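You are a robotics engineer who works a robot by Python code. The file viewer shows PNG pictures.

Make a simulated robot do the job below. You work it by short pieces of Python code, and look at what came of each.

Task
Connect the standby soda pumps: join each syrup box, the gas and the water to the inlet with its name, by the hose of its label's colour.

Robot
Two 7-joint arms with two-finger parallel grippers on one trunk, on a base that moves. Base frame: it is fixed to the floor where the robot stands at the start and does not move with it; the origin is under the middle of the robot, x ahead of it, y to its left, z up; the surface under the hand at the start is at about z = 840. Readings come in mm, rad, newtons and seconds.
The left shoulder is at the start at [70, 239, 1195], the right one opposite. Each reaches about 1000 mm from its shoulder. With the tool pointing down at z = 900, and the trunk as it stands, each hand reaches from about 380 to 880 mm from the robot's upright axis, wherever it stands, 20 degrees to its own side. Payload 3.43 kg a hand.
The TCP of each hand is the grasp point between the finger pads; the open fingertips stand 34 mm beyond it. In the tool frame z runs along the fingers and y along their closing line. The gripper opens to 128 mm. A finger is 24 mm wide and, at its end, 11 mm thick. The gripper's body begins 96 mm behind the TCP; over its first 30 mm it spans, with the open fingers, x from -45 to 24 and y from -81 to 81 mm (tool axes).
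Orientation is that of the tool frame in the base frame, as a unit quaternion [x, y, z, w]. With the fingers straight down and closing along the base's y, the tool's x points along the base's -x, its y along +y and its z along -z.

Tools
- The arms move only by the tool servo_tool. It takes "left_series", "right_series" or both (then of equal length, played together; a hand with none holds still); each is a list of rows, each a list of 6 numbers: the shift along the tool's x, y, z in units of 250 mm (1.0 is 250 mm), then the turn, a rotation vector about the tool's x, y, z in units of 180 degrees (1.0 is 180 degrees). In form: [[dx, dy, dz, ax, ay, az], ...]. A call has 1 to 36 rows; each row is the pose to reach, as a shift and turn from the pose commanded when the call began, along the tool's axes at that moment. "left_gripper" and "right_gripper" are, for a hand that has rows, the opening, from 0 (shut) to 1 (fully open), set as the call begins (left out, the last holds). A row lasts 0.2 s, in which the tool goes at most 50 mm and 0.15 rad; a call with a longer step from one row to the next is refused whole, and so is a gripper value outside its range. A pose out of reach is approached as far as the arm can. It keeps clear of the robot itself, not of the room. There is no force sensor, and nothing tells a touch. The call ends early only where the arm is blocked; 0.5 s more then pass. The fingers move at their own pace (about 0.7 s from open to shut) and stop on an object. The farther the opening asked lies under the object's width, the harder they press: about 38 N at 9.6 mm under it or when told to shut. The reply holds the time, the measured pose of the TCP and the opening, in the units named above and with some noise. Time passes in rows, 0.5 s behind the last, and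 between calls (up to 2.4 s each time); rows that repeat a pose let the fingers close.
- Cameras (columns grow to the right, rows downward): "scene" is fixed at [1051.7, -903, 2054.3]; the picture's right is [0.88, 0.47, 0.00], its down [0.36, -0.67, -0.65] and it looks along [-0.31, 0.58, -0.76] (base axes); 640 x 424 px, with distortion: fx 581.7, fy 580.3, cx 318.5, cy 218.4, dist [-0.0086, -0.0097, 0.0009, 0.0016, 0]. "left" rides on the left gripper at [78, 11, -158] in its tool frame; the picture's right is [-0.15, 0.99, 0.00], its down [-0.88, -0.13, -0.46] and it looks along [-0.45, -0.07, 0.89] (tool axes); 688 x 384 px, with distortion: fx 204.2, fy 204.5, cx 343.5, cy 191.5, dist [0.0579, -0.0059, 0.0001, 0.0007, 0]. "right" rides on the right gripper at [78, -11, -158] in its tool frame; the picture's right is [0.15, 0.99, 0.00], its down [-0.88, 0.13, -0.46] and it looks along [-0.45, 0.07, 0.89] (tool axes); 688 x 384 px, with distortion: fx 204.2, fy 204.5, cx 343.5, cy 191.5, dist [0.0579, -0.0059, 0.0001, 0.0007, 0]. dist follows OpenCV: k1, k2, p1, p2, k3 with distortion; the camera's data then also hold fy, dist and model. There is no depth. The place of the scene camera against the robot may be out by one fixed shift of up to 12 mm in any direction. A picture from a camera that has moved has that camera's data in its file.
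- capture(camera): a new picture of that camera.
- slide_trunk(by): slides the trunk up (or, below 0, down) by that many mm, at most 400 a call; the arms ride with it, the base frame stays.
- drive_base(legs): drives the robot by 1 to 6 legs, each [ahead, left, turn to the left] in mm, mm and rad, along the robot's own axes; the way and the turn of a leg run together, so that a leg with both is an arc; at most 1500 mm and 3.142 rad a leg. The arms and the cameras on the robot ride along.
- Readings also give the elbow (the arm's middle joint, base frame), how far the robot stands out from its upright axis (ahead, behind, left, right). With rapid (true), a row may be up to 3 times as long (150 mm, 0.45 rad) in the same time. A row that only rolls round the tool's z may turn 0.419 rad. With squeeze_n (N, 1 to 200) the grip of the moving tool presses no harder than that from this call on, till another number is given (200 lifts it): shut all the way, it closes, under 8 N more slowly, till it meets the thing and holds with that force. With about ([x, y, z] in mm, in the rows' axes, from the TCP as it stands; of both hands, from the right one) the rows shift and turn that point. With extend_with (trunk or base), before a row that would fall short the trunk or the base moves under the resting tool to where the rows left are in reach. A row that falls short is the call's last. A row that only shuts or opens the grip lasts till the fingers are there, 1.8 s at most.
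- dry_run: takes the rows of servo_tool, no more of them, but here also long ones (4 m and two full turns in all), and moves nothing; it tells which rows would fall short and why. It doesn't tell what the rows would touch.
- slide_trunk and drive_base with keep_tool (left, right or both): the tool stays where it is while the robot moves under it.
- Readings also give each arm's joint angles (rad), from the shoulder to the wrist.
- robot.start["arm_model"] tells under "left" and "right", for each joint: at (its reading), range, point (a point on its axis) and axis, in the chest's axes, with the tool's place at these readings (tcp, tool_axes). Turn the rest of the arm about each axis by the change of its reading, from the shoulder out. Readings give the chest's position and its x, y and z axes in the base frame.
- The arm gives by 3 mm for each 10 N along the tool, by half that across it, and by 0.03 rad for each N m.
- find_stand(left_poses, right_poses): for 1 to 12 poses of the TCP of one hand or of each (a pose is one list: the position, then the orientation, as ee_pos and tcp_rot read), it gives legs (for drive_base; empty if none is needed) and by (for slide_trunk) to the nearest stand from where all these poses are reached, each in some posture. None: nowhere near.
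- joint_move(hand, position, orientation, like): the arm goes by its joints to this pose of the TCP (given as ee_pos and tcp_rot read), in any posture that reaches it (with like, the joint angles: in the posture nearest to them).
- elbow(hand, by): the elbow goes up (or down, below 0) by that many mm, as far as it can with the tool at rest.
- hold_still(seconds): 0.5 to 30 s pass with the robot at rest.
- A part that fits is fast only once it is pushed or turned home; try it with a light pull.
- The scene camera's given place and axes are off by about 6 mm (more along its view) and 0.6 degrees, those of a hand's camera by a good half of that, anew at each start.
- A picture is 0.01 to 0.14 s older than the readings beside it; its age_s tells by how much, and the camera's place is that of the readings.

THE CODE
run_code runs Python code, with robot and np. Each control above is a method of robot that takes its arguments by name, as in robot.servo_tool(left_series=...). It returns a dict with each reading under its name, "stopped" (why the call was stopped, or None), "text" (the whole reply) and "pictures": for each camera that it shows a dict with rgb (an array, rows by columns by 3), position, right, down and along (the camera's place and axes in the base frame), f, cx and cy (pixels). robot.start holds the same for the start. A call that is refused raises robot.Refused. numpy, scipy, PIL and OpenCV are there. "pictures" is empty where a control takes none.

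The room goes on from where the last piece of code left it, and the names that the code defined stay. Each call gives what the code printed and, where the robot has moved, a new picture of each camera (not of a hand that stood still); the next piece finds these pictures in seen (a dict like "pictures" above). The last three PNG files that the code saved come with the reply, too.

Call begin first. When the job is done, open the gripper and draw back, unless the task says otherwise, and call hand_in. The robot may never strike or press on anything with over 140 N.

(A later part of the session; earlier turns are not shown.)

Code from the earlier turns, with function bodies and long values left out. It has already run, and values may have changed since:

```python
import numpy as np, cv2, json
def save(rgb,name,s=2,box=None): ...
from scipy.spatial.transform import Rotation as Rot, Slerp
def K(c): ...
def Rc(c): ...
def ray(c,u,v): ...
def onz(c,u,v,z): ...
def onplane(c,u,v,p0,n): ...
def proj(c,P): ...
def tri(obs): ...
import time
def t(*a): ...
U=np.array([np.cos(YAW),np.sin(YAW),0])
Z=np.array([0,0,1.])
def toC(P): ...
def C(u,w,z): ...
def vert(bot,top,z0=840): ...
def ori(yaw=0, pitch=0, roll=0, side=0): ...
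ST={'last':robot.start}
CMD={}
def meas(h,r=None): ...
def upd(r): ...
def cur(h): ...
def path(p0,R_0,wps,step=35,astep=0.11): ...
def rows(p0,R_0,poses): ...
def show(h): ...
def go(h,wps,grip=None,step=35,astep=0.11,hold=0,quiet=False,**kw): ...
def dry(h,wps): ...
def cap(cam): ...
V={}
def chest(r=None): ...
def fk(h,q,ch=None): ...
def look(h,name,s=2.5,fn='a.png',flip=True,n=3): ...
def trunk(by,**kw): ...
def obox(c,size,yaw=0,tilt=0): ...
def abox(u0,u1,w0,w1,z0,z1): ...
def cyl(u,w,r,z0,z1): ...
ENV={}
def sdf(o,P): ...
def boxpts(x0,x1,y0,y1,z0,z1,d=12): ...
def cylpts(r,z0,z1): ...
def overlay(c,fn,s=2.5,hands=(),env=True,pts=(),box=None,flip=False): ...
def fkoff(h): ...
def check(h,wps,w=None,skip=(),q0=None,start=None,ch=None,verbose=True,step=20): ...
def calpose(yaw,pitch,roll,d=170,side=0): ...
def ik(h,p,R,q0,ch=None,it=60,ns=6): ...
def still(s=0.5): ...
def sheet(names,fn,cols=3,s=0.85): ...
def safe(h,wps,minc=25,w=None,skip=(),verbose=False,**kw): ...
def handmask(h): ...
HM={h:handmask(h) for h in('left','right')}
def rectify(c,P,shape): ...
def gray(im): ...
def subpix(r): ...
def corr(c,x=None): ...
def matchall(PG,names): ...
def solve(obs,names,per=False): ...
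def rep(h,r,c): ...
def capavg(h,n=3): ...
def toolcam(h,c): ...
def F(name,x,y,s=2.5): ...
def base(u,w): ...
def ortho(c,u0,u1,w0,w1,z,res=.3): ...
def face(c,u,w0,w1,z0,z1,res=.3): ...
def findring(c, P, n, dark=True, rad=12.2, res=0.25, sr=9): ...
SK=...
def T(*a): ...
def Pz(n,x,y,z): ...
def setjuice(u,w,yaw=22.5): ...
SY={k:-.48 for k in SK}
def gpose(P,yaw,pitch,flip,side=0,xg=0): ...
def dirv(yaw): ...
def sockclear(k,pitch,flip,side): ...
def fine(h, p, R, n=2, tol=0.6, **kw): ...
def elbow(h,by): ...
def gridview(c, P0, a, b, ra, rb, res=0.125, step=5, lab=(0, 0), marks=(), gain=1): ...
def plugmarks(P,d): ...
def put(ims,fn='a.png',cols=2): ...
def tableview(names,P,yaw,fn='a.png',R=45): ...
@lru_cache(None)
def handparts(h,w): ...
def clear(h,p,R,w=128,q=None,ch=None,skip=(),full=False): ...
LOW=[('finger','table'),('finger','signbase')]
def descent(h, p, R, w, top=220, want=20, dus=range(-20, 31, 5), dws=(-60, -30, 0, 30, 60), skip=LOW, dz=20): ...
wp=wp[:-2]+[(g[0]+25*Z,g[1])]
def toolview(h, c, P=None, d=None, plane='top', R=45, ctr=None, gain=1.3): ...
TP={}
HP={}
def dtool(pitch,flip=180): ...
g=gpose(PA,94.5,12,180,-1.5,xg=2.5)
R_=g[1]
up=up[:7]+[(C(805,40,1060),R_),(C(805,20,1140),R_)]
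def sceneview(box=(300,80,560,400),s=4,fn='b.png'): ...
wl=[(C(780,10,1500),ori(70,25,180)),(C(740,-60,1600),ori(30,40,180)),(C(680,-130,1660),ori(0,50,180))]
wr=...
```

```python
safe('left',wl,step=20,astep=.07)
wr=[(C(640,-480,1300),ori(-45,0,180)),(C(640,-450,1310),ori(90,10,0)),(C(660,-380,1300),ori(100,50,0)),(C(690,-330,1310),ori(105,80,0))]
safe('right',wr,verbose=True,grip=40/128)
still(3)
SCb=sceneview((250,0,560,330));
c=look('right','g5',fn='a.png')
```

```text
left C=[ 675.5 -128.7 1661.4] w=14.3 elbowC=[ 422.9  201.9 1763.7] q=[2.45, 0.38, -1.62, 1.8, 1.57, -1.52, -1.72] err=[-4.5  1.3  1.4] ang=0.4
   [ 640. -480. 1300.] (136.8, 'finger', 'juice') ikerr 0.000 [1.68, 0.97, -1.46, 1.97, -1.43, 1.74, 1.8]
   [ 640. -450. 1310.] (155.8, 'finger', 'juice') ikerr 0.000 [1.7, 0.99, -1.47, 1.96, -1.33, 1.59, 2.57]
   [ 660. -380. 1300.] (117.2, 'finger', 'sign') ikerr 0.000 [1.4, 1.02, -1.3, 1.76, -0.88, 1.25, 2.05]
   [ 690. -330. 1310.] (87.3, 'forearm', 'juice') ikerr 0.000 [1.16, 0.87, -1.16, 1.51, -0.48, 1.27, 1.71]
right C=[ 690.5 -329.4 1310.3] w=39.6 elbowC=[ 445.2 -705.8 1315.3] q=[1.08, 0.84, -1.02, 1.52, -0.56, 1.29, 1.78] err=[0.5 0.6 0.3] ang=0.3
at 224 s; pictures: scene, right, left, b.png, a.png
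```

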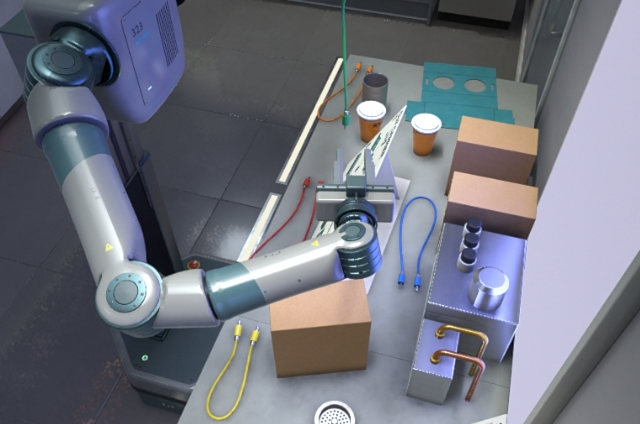

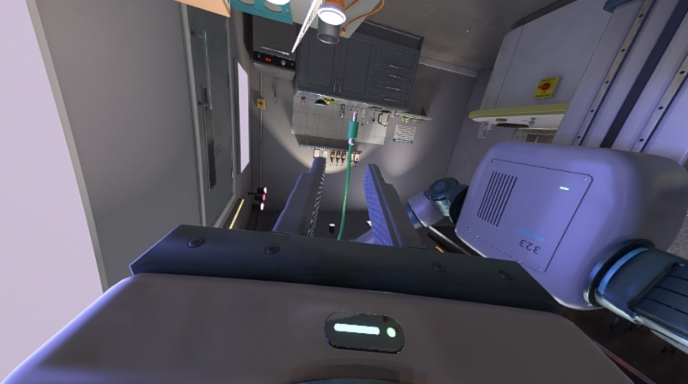

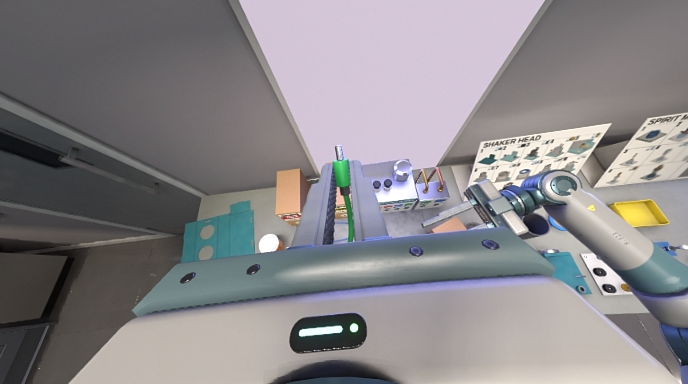

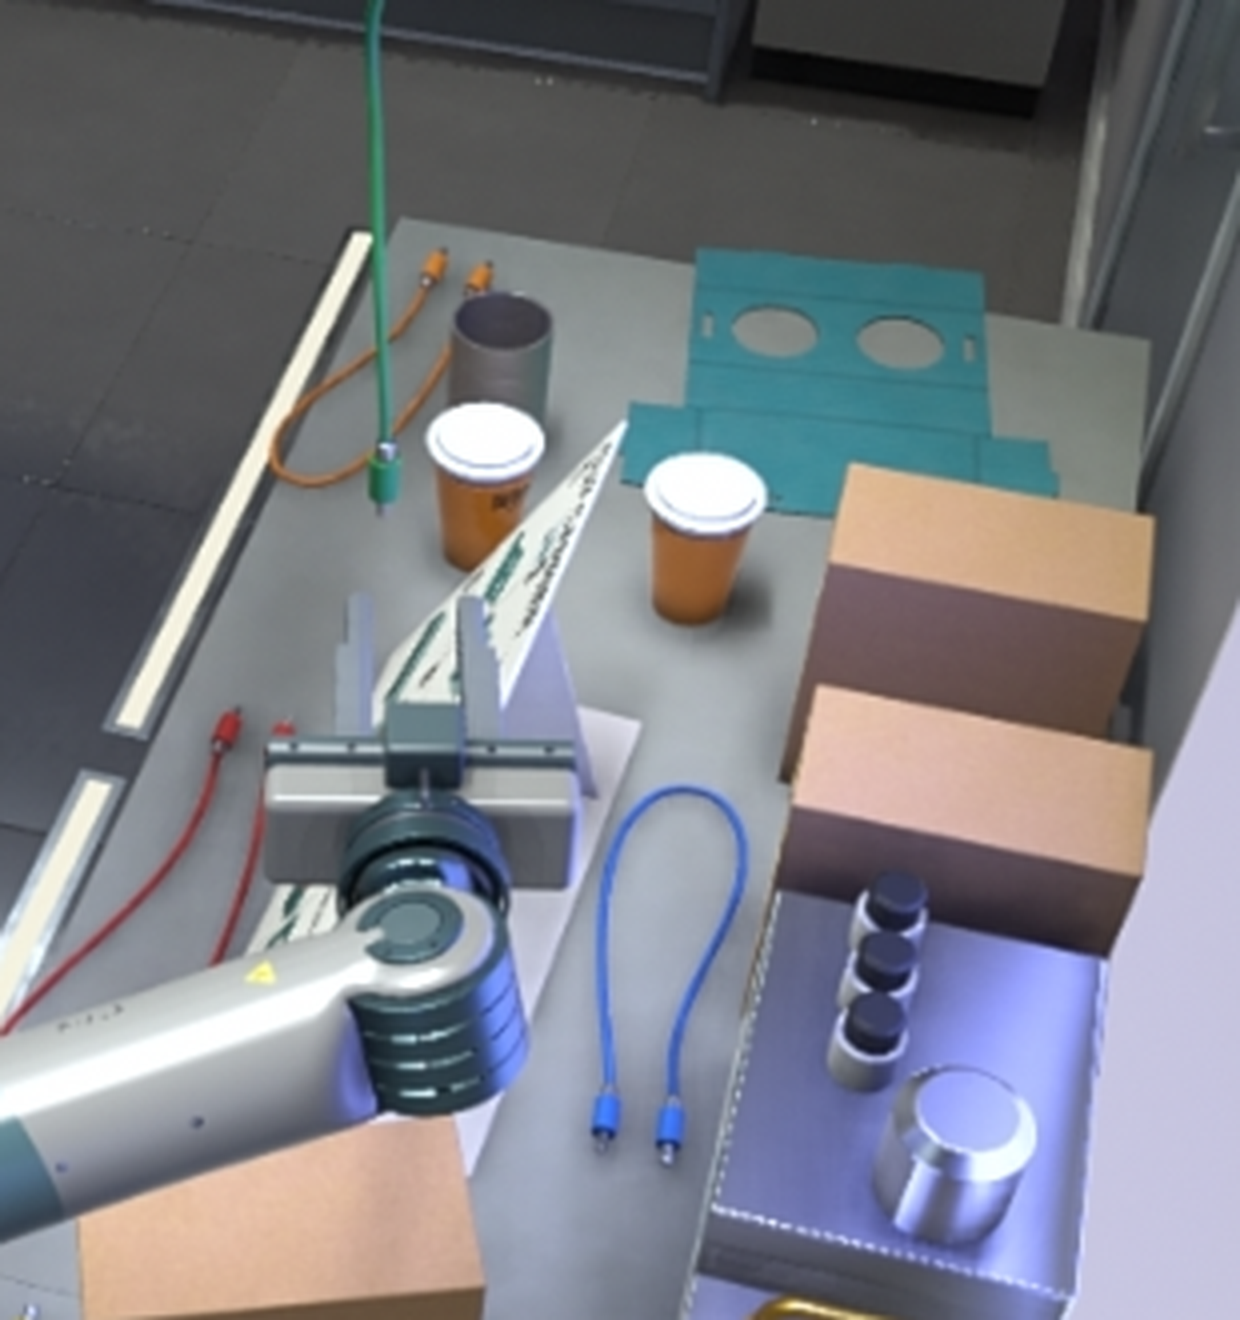

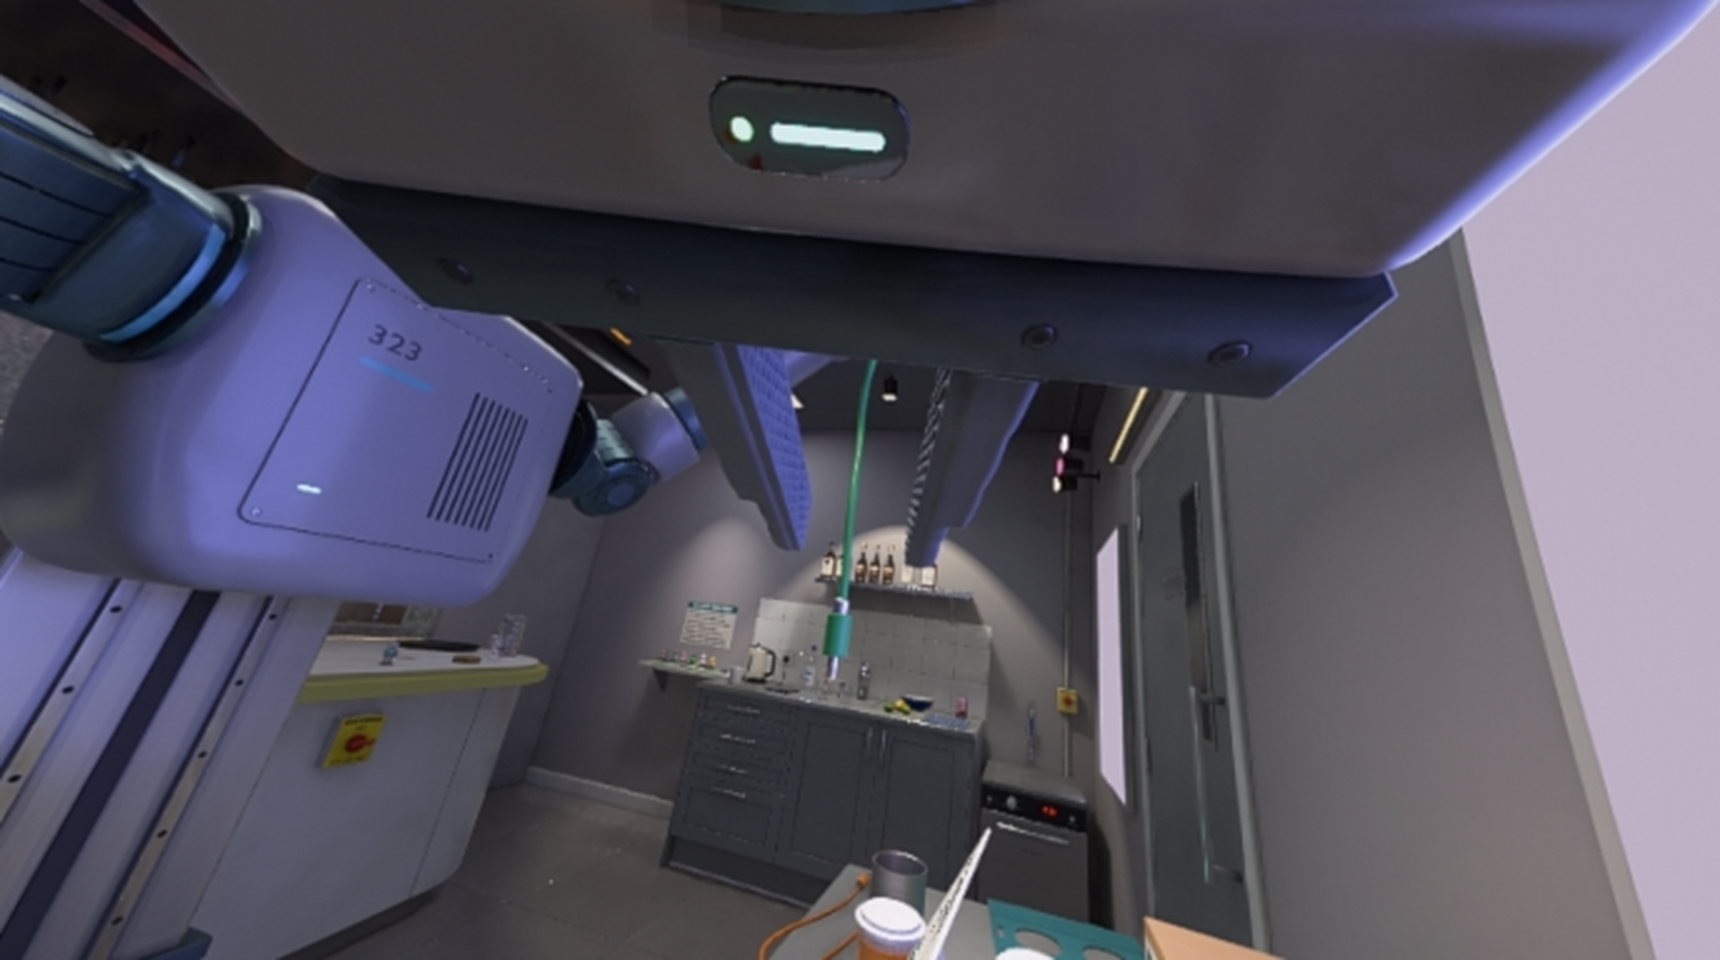

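```python
def hue_w(im,col):
    im=np.asarray(im,np.float32);r,g,b=im[...,0],im[...,1],im[...,2];s=im.sum(-1)+30
    return {'green':(g-.5*(r+b)),'blue':(b-.7*r-.3*g),'red':(r-.5*(g+b)),'yellow':(.5*(r+g)-b),'orange':(r-b)}[col]/s
def raster(c,polys,box,S=4,blur=.9):
    u0,v0,u1,v1=box;m=np.zeros(((v1-v0)*S,(u1-u0)*S),np.uint8)
    for P,val in polys:
        q=((proj(c,P)-[u0,v0]+.5)*S-.5)*16
        cv2.fillConvexPoly(m,cv2.convexHull(q.round().astype(np.int32)),int(val),cv2.LINE_AA,4)
    m=cv2.GaussianBlur(m.astype(np.float32)/255,(0,0),blur*S)
    return cv2.resize(m,(u1-u0,v1-v0),interpolation=cv2.INTER_AREA)
def cylp(P,d,s0,s1,r):
    a=np.cross(d,[.3,.2,.9]);a/=np.linalg.norm(a);b=np.cross(d,a);t=np.linspace(0,2*np.pi,20,endpoint=False)
    o=r*(np.outer(np.cos(t),a)+np.outer(np.sin(t),b));return np.r_[P+s0*d+o,P+s1*d+o]
def fitplug(cams,P,d,col,flat=None):
    d=np.array(d,float)/np.linalg.norm(d);a=np.cross(d,Z if abs(d[2])<.8 else U);a/=np.linalg.norm(a);b=np.cross(d,a)
    def un(x):
        dd=d+a*x[3]/25+(0 if flat else b*x[4]/25);PP=P+x[:3]*([1,1,0] if flat else 1);return PP,dd/np.linalg.norm(dd)
    x=np.zeros(5)
    for blur in(3,1.5,.8):
        PP,dd=un(x);data=[]
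        for c in cams:
            q=proj(c,cylp(PP,dd,-28,20,12));box=[int(v) for v in np.r_[q.min(0)-3*blur,q.max(0)+3*blur+1]]
            im=hue_w(c['rgb'][box[1]:box[3],box[0]:box[2]],col)
            if blur>1: im=cv2.GaussianBlur(im,(0,0),blur-.8)
            wgt=raster(c,[(cylp(PP,dd,-28,18,10.5+blur),255)],box,blur=.5)
            data.append((c,box,im,wgt))
        def f(x):
            PP,dd=un(x);out=[]
            for c,box,im,wgt in data:
                po=[(cylp(PP,dd,-36,-22,3.1),255),(cylp(PP,dd,-13,13,8),255)]
                tow=(c['position']-PP)@dd>0
                po=po+[(cylp(PP,dd,13,28,3.1),0)] if tow else [po[1],(cylp(PP,dd,-22,-13,4.5),0),po[0]]
                if tow: po.insert(1,(cylp(PP,dd,-22,-13,4.5),0))
                m=raster(c,po,box,blur=blur);A=np.c_[m.ravel(),np.ones(m.size)]*wgt.ravel()[:,None];y=(im*wgt).ravel()
                k=np.linalg.lstsq(A,y,rcond=None)[0];out.append((A@k-y)/max(.03,y.max()))
            return np.r_[np.concatenate(out),x*.01]
        for it in range(8):
            r0=f(x);J=np.array([(f(x+e*.3)-f(x-e*.3))/.6 for e in np.eye(5)]).T
            dx=-np.linalg.solve(J.T@J+1e-3*np.eye(5),J.T@r0);x=x+np.clip(dx,-2,2)
            if np.abs(dx).max()<.03: break
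    return un(x)
def viewplug(cams,P,d,fn='a.png',R=36,res=.125,cols=3):
    ims=[]
    for c in cams:
        n=P-c['position'];n/=np.linalg.norm(n);b=d-n*(d@n);b/=np.linalg.norm(b);a=np.cross(n,b)
        ims.append(gridview(c,P,a,b,(-R*.7,R*.7),(-R,R),marks=plugmarks(P,d),gain=1.2,res=res))
    put(ims,fn,cols)
PB,e=tri([F('g5',837,635),(SCb,250+385/4,478/4)]);print(toC(PB),e)
def aim(P,yaw,pitch,dist,roll=0,x=35,side=0):
    R=ori(yaw,pitch,roll,side);return (P-R@np.array([x,0,dist]),R)
cams=[V['g5']]
for i,(yaw,pit) in enumerate(((135,70),(70,70))):
    CMD.clear()
    if safe('right',[aim(PB,105,75,120),aim(PB,yaw,pit,100)],grip=70/128):
        still();cams.append(look('right',f'g6{i}',fn=None))
PB,dB=fitplug(cams,PB,-Z,'green');print(toC(PB),toC(dB)*100)
viewplug(cams,PB,dB)
```

```text
[ 630.5 -158.  1263.8] [0.9, 0.9]
right C=[ 687.3 -215.9 1329.1] w=70.4 elbowC=[ 559.  -562.  1361.2] q=[1.33, 0.43, -1.16, 1.18, -0.65, 1.73, 1.71] err=[-1.2  0.1 -1.8] ang=0.4
right C=[ 601.9 -238.  1331. ] w=70.4 elbowC=[ 418.7 -742.6 1531.8] q=[1.98, 0.97, -2.19, 2.37, -0.09, -0.11, 1.66] err=[-0.5 -2.9  0.1] ang=0.4
[ 629.3 -154.5 1263.8] [  -0.4   -1.3 -100. ]
at 232 s; pictures: scene, right, a.png
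```

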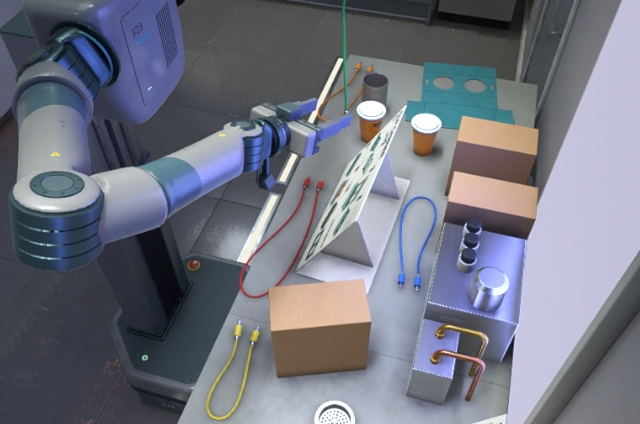

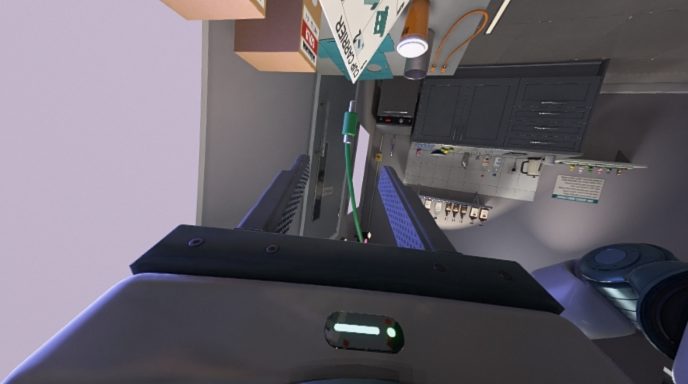

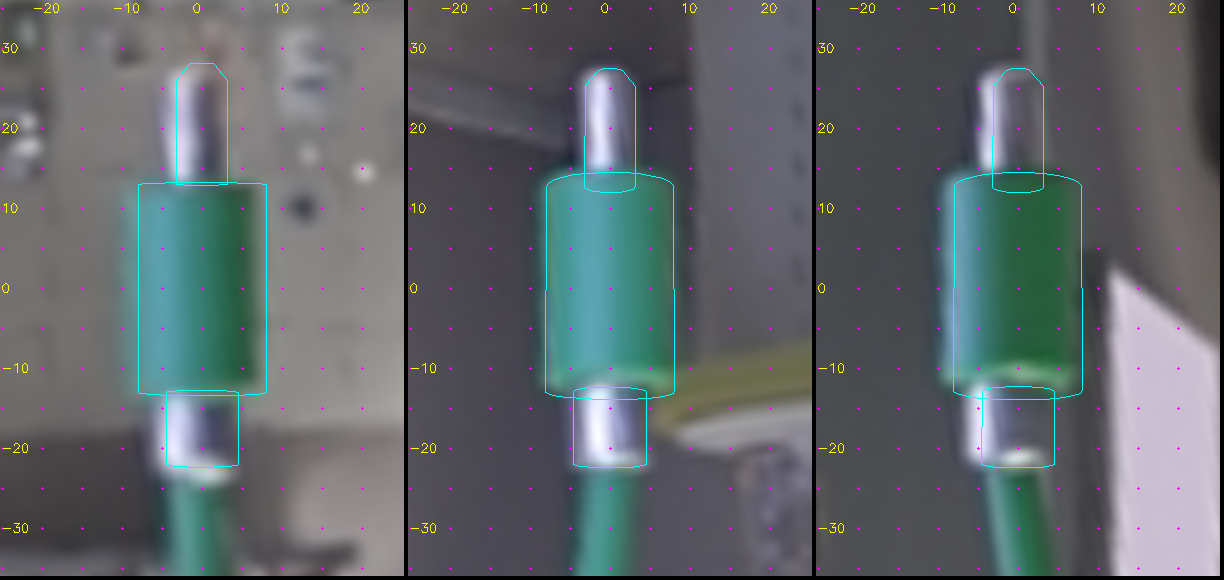

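```python
PB=C(628.7,-153.7,1263.8)
Rg=ori(105,89,0);pg=PB-Rg@np.array([2.5,0,28])
CMD.clear()
if safe('right',[aim(PB,105,75,110),(pg-50*Rg[:,2],Rg)],grip=44/128,verbose=True):
    CMD.clear();go('right',(pg,Rg),step=12);fine('right',pg,Rg);still()
    c=look('right','g7',fn=None);put([toolview('right',c,np.array([2.5,0,28]),dtool(1))]);show('right')
```

```text
[ 653.9 -247.6 1326.1] (132.5, 'finger', 'sign') ikerr 0.000 [1.7, 0.82, -1.91, 1.74, -0.09, 0.91, 1.45]
   [ 648.9 -229.  1267.7] (64.0, 'forearm', 'juice') ikerr 0.000 [1.41, 0.79, -1.78, 1.66, 0.06, 0.95, 1.19]
right C=[ 651.4 -227.4 1266.4] w=44.5 elbowC=[ 486.7 -688.5 1382.8] q=[1.4, 0.79, -1.78, 1.66, 0.06, 0.94, 1.19] err=[ 2.5  1.5 -1.3] ang=0.2
right C=[ 632.9 -180.8 1266.6] w=44.5 elbowC=[ 501.6 -668.  1379.8] q=[1.39, 0.73, -1.78, 1.73, 0.08, 0.82, 1.17] err=[-3.1 -0.1 -0.2] ang=0.2
right C=[ 635.8 -180.9 1266.8] w=44.5 elbowC=[ 500.9 -665.2 1381.9] q=[1.39, 0.73, -1.78, 1.72, 0.08, 0.83, 1.17] err=[-0.2 -0.2  0. ] ang=0.3
at 238 s; pictures: scene, right, a.png
```

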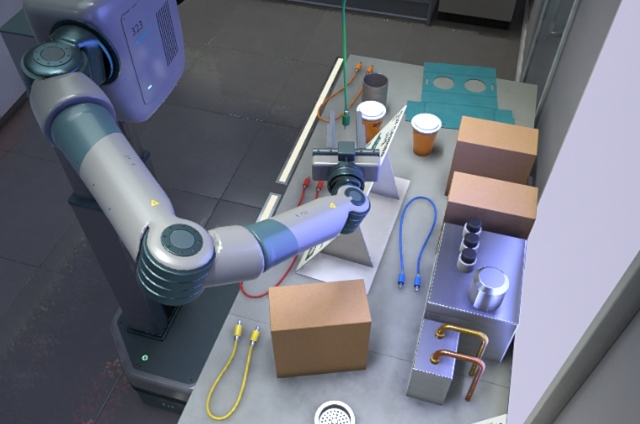

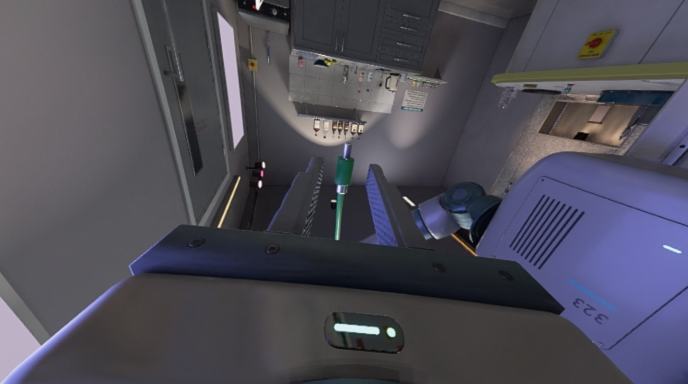

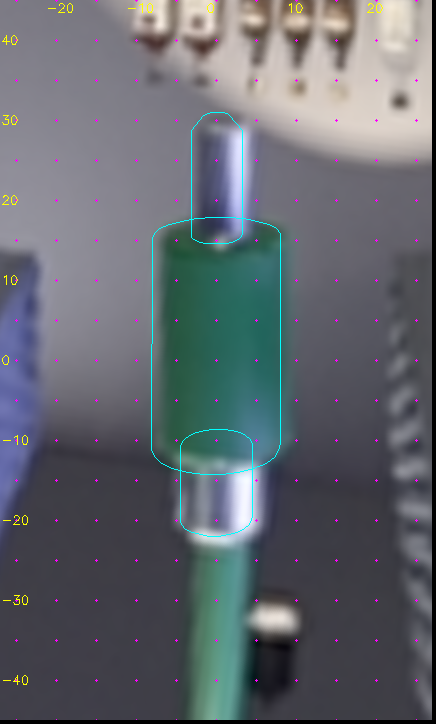

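```python
go('right',(pg,Rg),grip=22/128,hold=2);go('right',(pg,Rg),grip=0,hold=3);still()
c=look('right','g8',fn=None);HP['right']=[np.array([1.8,0,28]),dtool(1)]
put([toolview('right',c,*HP['right'])])
def go2(wl,wr,step=25,astep=.09,hold=0,run=True,minc=20,skip=()):
    # both hands together through the same number of waypoints
    (pl,Rl),(pr,Rr)=cur('left'),cur('right');L=[];Rr_=[]
    a,b=(pl,Rl),(pr,Rr)
    for x,y in zip(wl,wr):
        n=max(len(path(*a,[x],step,astep)),len(path(*b,[y],step,astep)))
        for (p0,R_0),(p1,R1),out in((a,x,L),(b,y,Rr_)):
            rv=Rot.from_matrix(R_0.T@R1).as_rotvec()
            out+=[(p0+(p1-p0)*i/n,R_0@Rot.from_rotvec(rv*i/n).as_matrix()) for i in range(1,n+1)]
        a,b=x,y
    dist=[np.linalg.norm(l[0]+29*l[1][:,2]-r[0]-29*r[1][:,2]) for l,r in zip(L,Rr_)]
    def cloud(h,p,R): return np.r_[np.concatenate(list(handparts(h,20).values()))[::5]@R.T+p,(p-236*R[:,2])[None]]
    from scipy.spatial import cKDTree
    hh=min(cKDTree(cloud('left',*l)).query(cloud('right',*r))[0].min() for l,r in zip(L,Rr_))
    cl=check('left',wl,skip=skip,verbose=not run);cr=check('right',wr,skip=skip,verbose=not run)
    print('plug distance',round(min(dist)),round(max(dist)),'hand gap',round(hh),cl[0],round(cl[1],3),cr[0],round(cr[1],3))
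    if not run: return
    if min(cl[0][0],cr[0][0])<minc or max(cl[1],cr[1])>.02 or hh<40: print('NOT RUN');return False
    L+=[L[-1]]*hold;Rr_+=[Rr_[-1]]*hold
    while L:
        a,b=cur('left'),cur('right');k=min(28,len(L))
        r=upd(robot.servo_tool(left_series=rows(*a,L[:k]),right_series=rows(*b,Rr_[:k])))
        CMD['left'],CMD['right']=L[k-1],Rr_[k-1];L,Rr_=L[k:],Rr_[k:]
        if r['stopped'] or 'short' in r['text']: print('!!',r['stopped'],r['text']);CMD.clear();return False
    show('left');show('right');return True
CMD.clear()
wl=[(C(680,-80,1560),ori(10,40,180)),(C(690,-40,1450),ori(30,20,180)),(C(720,-60,1380),ori(30,12,180))]
wr=[(C(650,-230,1330),ori(100,50,0)),(C(660,-280,1380),ori(100,10,0)),(C(700,-320,1380),ori(-30,0,180))]
go2(wl,wr,run=False)
```

```text
right C=[ 636.5 -180.3 1266.8] w=22.2 elbowC=[ 504.1 -667.7 1377.2] q=[1.39, 0.73, -1.78, 1.72, 0.08, 0.83, 1.16] err=[0.6 0.4 0. ] ang=0.5
right C=[ 636.8 -180.5 1266.9] w=14.4 elbowC=[ 504.1 -667.7 1377.2] q=[1.39, 0.73, -1.78, 1.72, 0.08, 0.83, 1.16] err=[0.8 0.2 0.1] ang=0.3
   [ 680.  -80. 1560.] (348.7, 'finger', 'wall') ikerr 0.000 [2.37, 0.43, -1.71, 1.92, 1.62, -1.56, -1.53]
   [ 690.  -40. 1450.] (278.9, 'finger', 'sign') ikerr 0.000 [2.2, 0.46, -1.8, 1.83, 1.79, -1.59, -1.33]
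   [ 720.  -60. 1380.] (208.9, 'finger', 'sign') ikerr 0.000 [2.06, 0.42, -1.82, 1.71, 1.8, -1.51, -1.39]
   [ 650. -230. 1330.] (93.5, 'cam', 'sign') ikerr 0.000 [2.11, 0.67, -2.26, 1.88, -0.28, 0.69, 1.76]
   [ 660. -280. 1380.] (164.4, 'finger', 'sign') ikerr 0.000 [2.4, 0.43, -2.33, 1.81, -0.72, 1.05, 2.27]
   [ 700. -320. 1380.] (209.4, 'finger', 'sign') ikerr 0.000 [2.27, 0.46, -2.17, 1.69, -0.96, 1.31, 1.47]
plug distance 242 366 hand gap 110 (208.9, 'finger', 'sign') 0.0 (93.5, 'cam', 'sign') 0.0
at 241 s; pictures: scene, right, a.png
```

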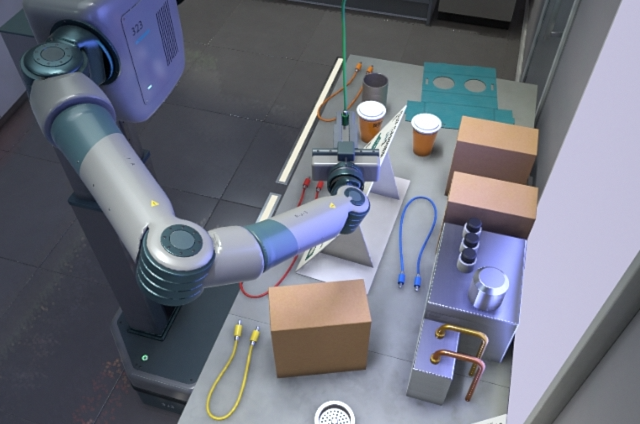

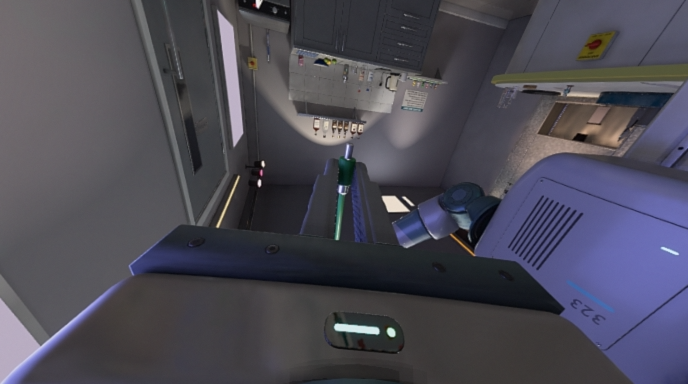

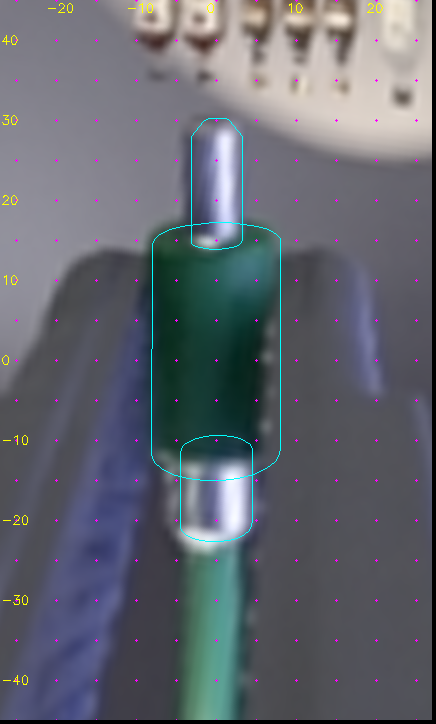

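```python
go2(wl,wr)
still();SCb=sceneview((250,0,560,330));
cl=look('left','g9',fn=None);cr=look('right','g10',fn=None)
TP['left']=cl['tcp'];TP['right']=cr['tcp']
put([toolview('right',cl,*HP['right'],plane='side'),toolview('left',cr,*HP['left'],plane='side'),toolview('right',cr,*HP['right']),toolview('left',cl,*HP['left'])])
```

```text
plug distance 242 366 hand gap 110 (208.9, 'finger', 'sign') 0.0 (93.5, 'cam', 'sign') 0.0
left C=[ 720.5  -62.8 1378.4] w=14.3 elbowC=[ 526.   218.3 1628.9] q=[2.06, 0.42, -1.81, 1.71, 1.79, -1.52, -1.38] err=[ 0.5 -2.8 -1.6] ang=0.3
right C=[ 699.5 -320.1 1380.7] w=14.4 elbowC=[ 486.4 -581.8 1677.6] q=[2.24, 0.48, -2.1, 1.69, -1.01, 1.36, 1.51] err=[-0.5 -0.1  0.7] ang=0.2
at 248 s; pictures: scene, right, left, b.png, a.png
```

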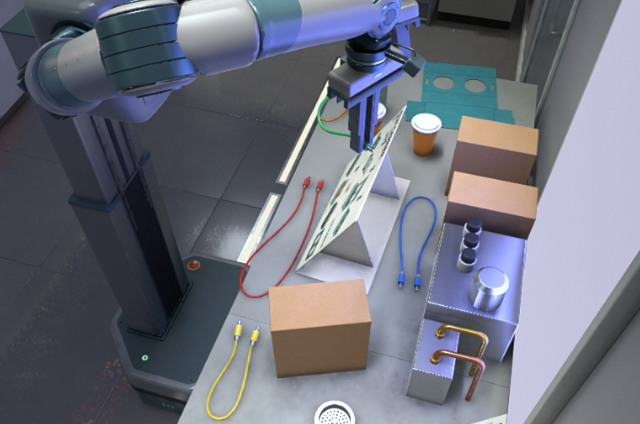

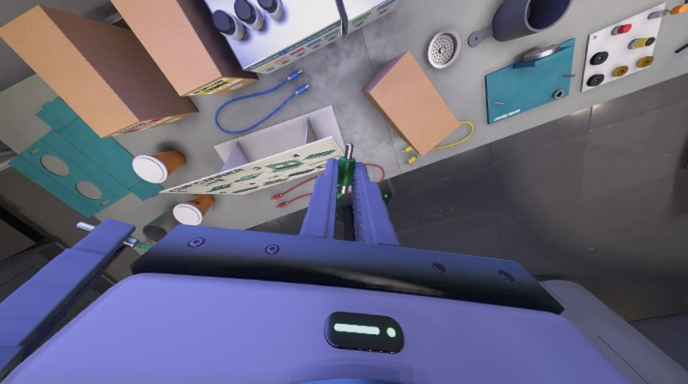

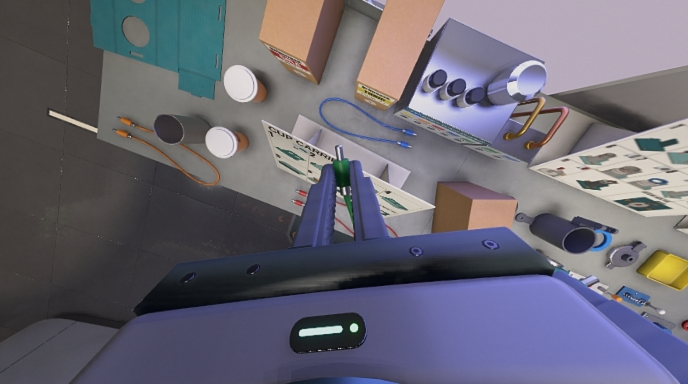

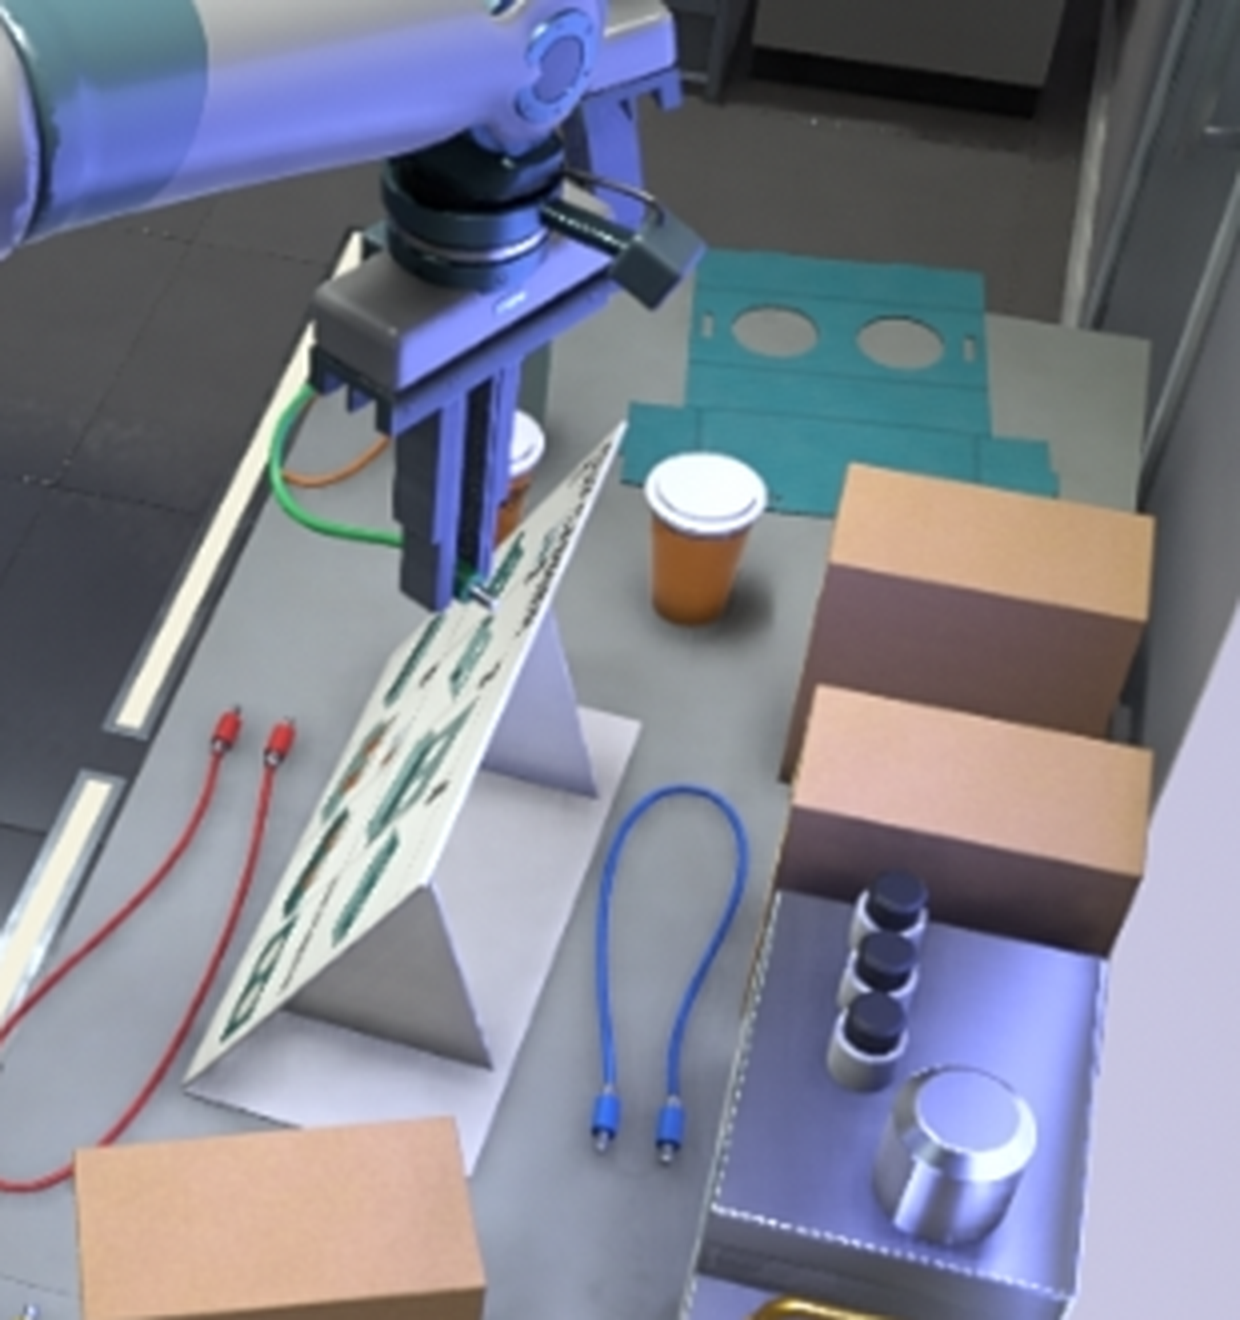

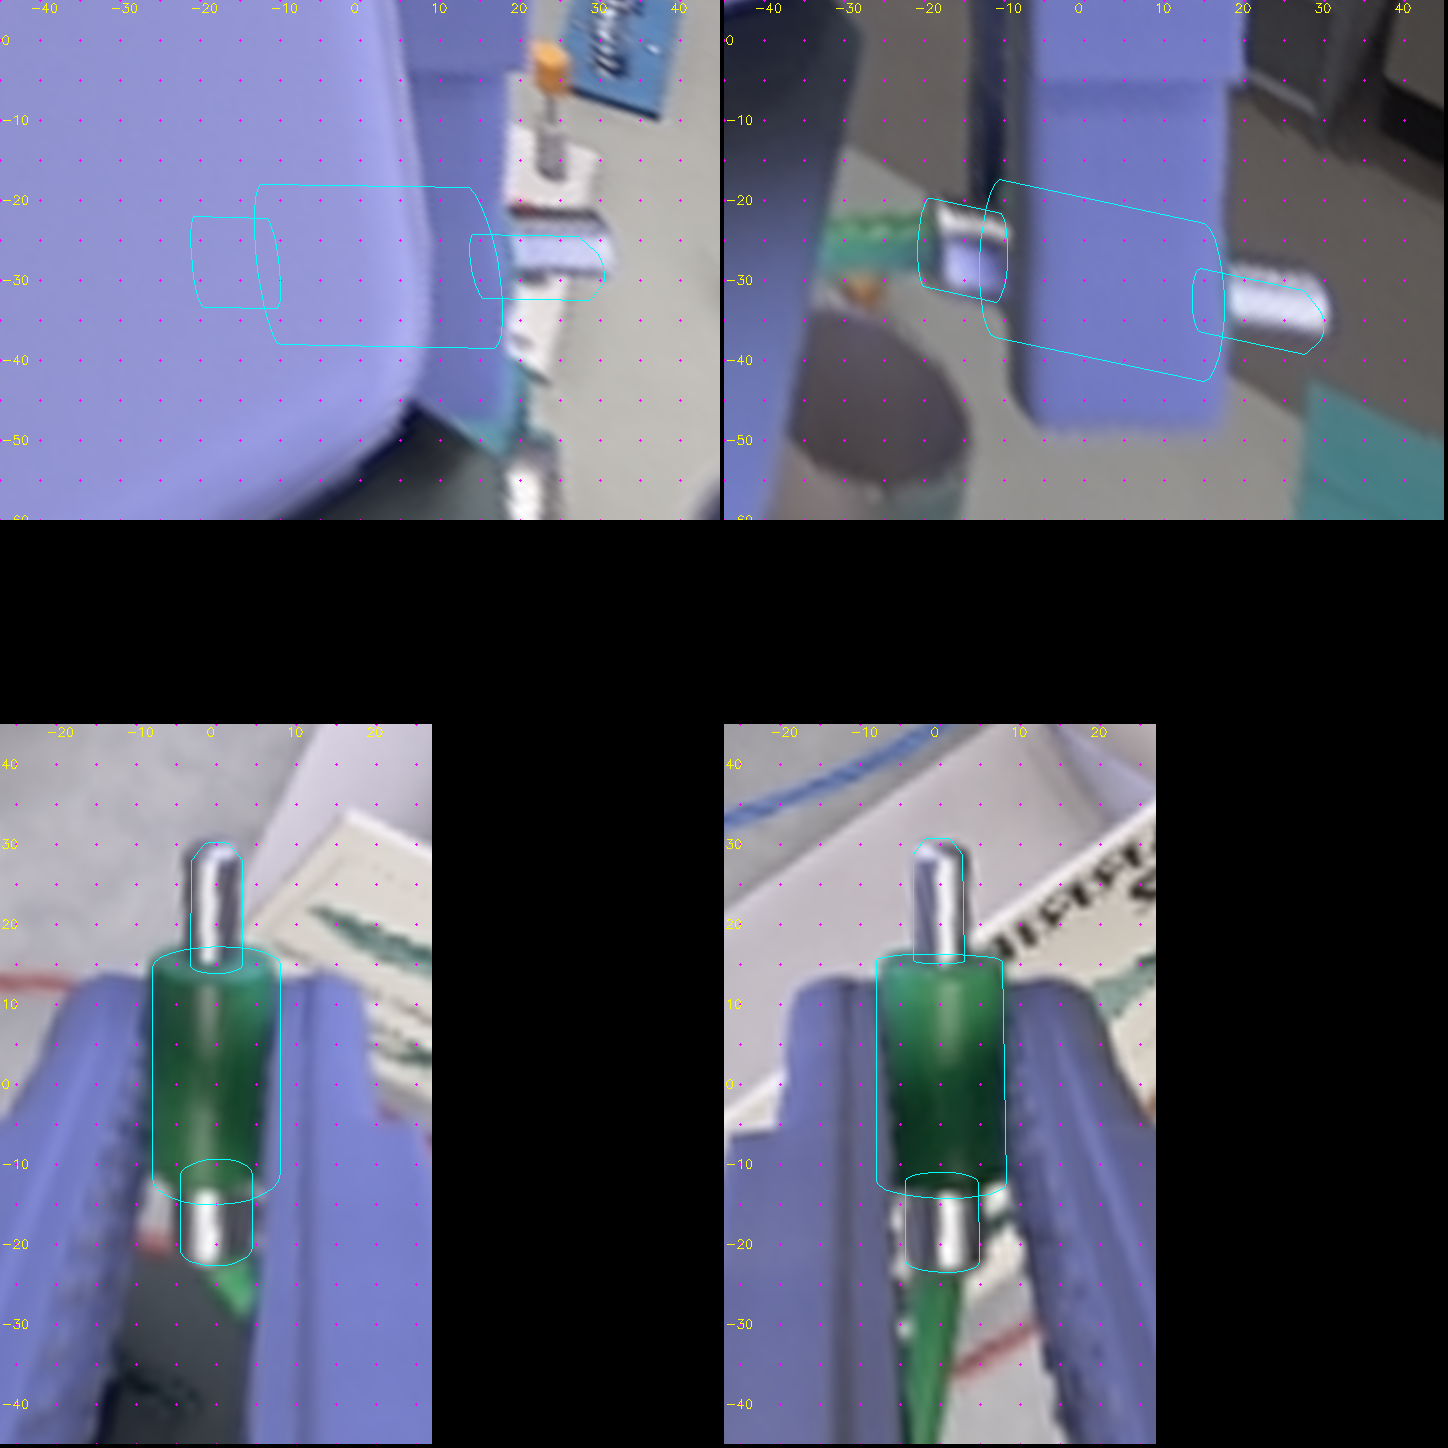

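```python
for k in('tonic','iT','iC','iG','gas'):
    ob=[];nm=[]
    for n in('r1','l1','r2','cr2','cl2'):
        dark=k not in('cola','tonic')
        f=findring(V[n],SK[k],-U,dark,12.2 if dark else 19.5)
        if f and f[1]>.88: ob.append((corr(V[n]),*proj(corr(V[n]),f[0])[0]));nm.append((n,np.round(toC(f[0]-SK[k])[1:],1).tolist()))
    print(k,nm,toC(tri(ob)[0]-SK[k]) if len(ob)>1 else '')
def fingmarks(p,Rt,w=14.4):
    return [boxpts(-12,12,s*w/2,s*(w/2+11),0,34,50)@Rt.T+p for s in(-1,1)]
def sideview(h,c,P,d,R=45,gain=1.3):
    p,Rt=TP[h];mk=plugmarks(p+Rt@P,Rt@d);s=np.sign((c['position']-p)@Rt[:,1])
    mk=mk[1:]+[np.array([[x,s*19,z] for x in(-12,12) for z in(0,34)])@Rt.T+p]
    return gridview(c,p,Rt[:,0],-Rt[:,2],(-R,R),(-60,10),marks=mk,gain=gain)
put([sideview('right',cl,*HP['right']),sideview('left',cr,*HP['left'])])
```

```text
tonic [('r1', [0.1, -1.1]), ('l1', [1.0, 3.1]), ('r2', [-0.4, -0.5])] [ 0.4 -0.5 -0. ]
iT [('r1', [0.2, -1.1]), ('l1', [1.2, 3.2]), ('r2', [0.2, -0.8]), ('cr2', [-0.3, 0.5]), ('cl2', [-0.1, 2.1])] [ 0.2 -0.4  0.5]
iC [('r1', [-0.2, -1.4]), ('l1', [1.8, 3.5]), ('r2', [-0.3, -0.7]), ('cl2', [0.6, 0.8])] [ 0.3 -0.4  0.1]
iG [('r1', [-0.5, -1.1]), ('l1', [2.2, 3.8])] [ 0.2 -0.6  1.1]
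gas [('l1', [2.6, 4.1]), ('cr2', [-0.9, 0.5])] [ 0.7 -0.8  1.3]
at 248 s; pictures: a.png
```

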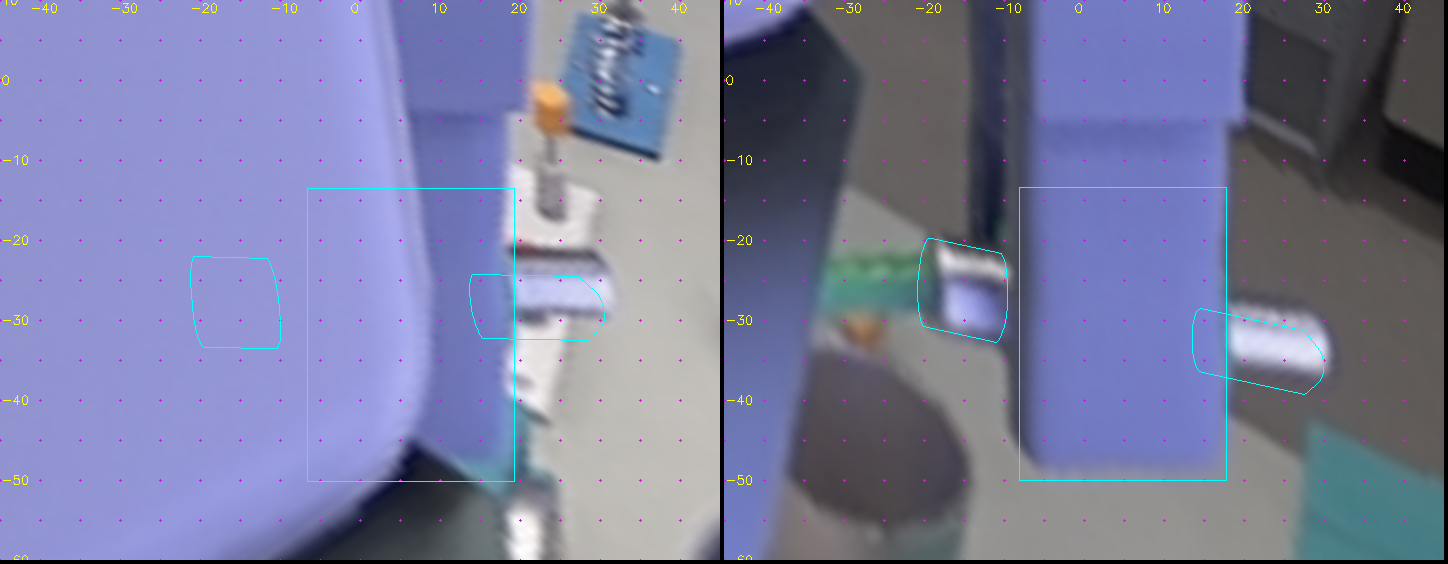

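```python
base(112,-320)
from scipy.spatial import cKDTree
def closedmask(h):
    m=np.full((384,688),255,np.uint8)
    if h=='left': poly=[(0,384),(60,384),(125,295),(165,255),(283,240),(312,160),(335,140),(350,140),(375,165),(395,228),(510,220),(560,265),(688,370),(688,384)]
    else: poly=[(0,365),(125,262),(178,218),(295,225),(315,170),(338,138),(356,138),(380,165),(405,238),(522,252),(570,300),(630,384),(0,384)]
    cv2.fillPoly(m,[np.array(poly,np.int32)],0);return cv2.erode(m,np.ones((21,21),np.uint8),borderValue=0)
CM={h:closedmask(h) for h in HM}
def camat(h,p,R):
    tc=toolcam(h,V['g9'] if h=='left' else V['g10']);d=dict(tc);d['position']=p+R@tc['position'];d['right'],d['down'],d['along']=(R@Rc(tc)).T;return d
def cloud(h,p,R,w=20,k=3): return np.r_[np.concatenate(list(handparts(h,w).values()))[::k],cylpts(48,-280,-200)]@R.T+p
def plugpose(h,Pc,yaw,side=0):
    # hand pose that puts the held plug's barrel centre at Pc, level, nose toward yaw
    P,d=HP[h];pitch=np.degrees(np.arctan2(d[2],abs(d[0])));R=ori(yaw,pitch,180 if d[0]>0 else 0,side)
    return (Pc-R@P,R)
def other(h): return 'left' if h=='right' else 'right'
def findobs(h,target,oposes,n_out,maxd=None,N=6000,seed=0,yaws=(-60,120),box=None,rollset=(180,),minclear=22,top=5):
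    rng=np.random.default_rng(seed);oc=np.concatenate([cloud(other(h),*o) for o in oposes]);tree=cKDTree(oc);t0=cKDTree(cloud(other(h),*oposes[0]))
    q0=ST['last'][h+'_joint angles'];off=fkoff(h);res=[]
    for i in range(N):
        R=ori(rng.uniform(*yaws),rng.uniform(-45,55),rng.choice(rollset),rng.uniform(-45,45))
        if R[2,2]>-.5: continue
        dist=rng.uniform(240,420);px=(rng.uniform(120,570),rng.uniform(25,230))
        if CM[h][int(px[1]),int(px[0])]==0: continue
        o,d=ray(camat(h,np.zeros(3),R),*px);p=target-d*dist-o;o=o+p
        if box and not(box[0]<toC(p)[1]<box[1]): continue
        inc=-(d@n_out)
        if inc<.22: continue
        if maxd and np.linalg.norm(p+29*R[:,2]-target)>maxd: continue
        line=np.linspace(o,target+3*n_out,60)
        if min(sdf(e,line[:-4]).min() for e in ENV.values())<4: continue
        if t0.query(line)[0].min()<11: continue
        cl=clear(h,p,R,20)
        if cl[0]<minclear: continue
        gap=tree.query(cloud(h,p,R))[0].min()
        if gap<45: continue
        # mm of height per pixel, and how much a depth error leaks into height
        c=camat(h,p,R);sz=1/np.linalg.norm(np.diff(proj(c,[target,target+Z]),axis=0))
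        res.append((sz+.4*(1-inc),p,R,cl,gap,px,inc))
    res.sort(key=lambda x:x[0]);out=[]
    for s,p,R,cl,gap,px,inc in res[:60]:
        w_,e,q=check(h,[(np.r_[p[:2],1300],R),(p,R)],verbose=False,step=60)
        if e>.01: continue
        c2=clear(h,p,R,20,q)
        if c2[0]<minclear-5: continue
        print(round(s,2),toC(p),'z',np.round(toC(R[:,2]),2).tolist(),'x',np.round(toC(R[:,0]),2).tolist(),'cam',toC(camat(h,p,R)['position']),c2,'way',w_,round(gap),np.round(px),round(inc,2),np.round(q,1).tolist());out.append((p,R))
        if len(out)>=top: break
    return out
def sockpose(h,k,gap,side=0,dw=0,dz=0):
    # gap: from the nose's tip to the socket's face (-15 is home)
    d=dirv(SY[k]);return plugpose(h,SK[k]-(28+gap)*d+dw*np.cross(Z,d)+dz*Z,SY[k],side)
FSK=[('finger',n) for n in('pump','man','cola','tonic','juice')]
for s in(10,15,20): print(s,[clear('right',*sockpose('right','gas',g,s),16,skip=FSK) for g in(4,-15)])
t0=time.time()
O=findobs('left',SK['gas'],[sockpose('right','gas',3,18),sockpose('right','gas',3,18,dz=100)],-U,maxd=290,N=12000);print(time.time()-t0)
```

```text
None [ 111.9 -319.9    0. ] 0.4029305796949577
left C=[ 739.6 -211.  1378.2] w=14.3 elbowC=[ 544.1   66.4 1631.1] q=[2.06, 0.42, -1.81, 1.71, 1.79, -1.52, -1.38]
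right C=[ 716.7 -469.  1381.1] w=14.4 elbowC=[ 506.1 -731.1 1670.9] q=[2.24, 0.48, -2.1, 1.69, -1.01, 1.36, 1.51]
10 [(15.2, 'body', 'juice'), (14.4, 'body', 'pump')]
15 [(14.7, 'body', 'juice'), (21.0, 'body', 'pipes')]
20 [(14.4, 'body', 'juice'), (18.9, 'body', 'man')]
1.75 [ 719.7 -332.6 1024.1] z [-0.56, -0.48, -0.67] x [-0.26, 0.88, -0.41] cam [ 798.4 -188.3 1093.5] (24.7, 'body', 'sign') way (23.5, 'finger', 'sign') 89 [531. 202.] 0.23 [1.3, 0.2, -1.9, 0.8, 2.4, -1.4, -1.0]
1.83 [ 710.3 -359.  1104.8] z [-0.39, -0.58, -0.72] x [0.06, 0.76, -0.65] cam [ 787.2 -210.1 1166. ] (29.4, 'finger', 'juice') way (31.2, 'finger', 'juice') 84 [534.  34.] 0.24 [1.4, 0.3, -1.8, 1.3, 2.3, -1.1, -1.1]
2.15 [ 783.8 -357.2 1092.5] z [-0.14, -0.75, -0.64] x [-0.62, 0.57, -0.54] cam [ 767.  -188.3 1147.5] (34.6, 'finger', 'juice') way (35.2, 'finger', 'juice') 48 [442. 120.] 0.29 [1.4, 0.4, -1.8, 1.2, 2.4, -0.8, -0.6]
2.47 [ 849.9 -238.3 1072.4] z [0.68, 0.23, -0.7] x [0.7, -0.48, 0.52] cam [ 793.6 -321.6 1219.8] (26.9, 'finger', 'pump') way (27.7, 'finger', 'pump') 88 [560. 108.] 0.22 [1.6, 0.2, -2.2, 1.6, 0.8, -1.2, -1.7]
2.65 [ 759.  -292.1 1070.7] z [-0.15, -0.66, -0.74] x [-0.63, 0.64, -0.44] cam [ 741.9 -132.7 1149.2] (38.1, 'cam', 'sign') way (38.1, 'cam', 'sign') 107 [412. 170.] 0.32 [1.4, 0.5, -1.9, 1.4, 2.3, -0.8, -0.5]
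3.605076551437378
at 250 s; pictures: scene, right, left
```

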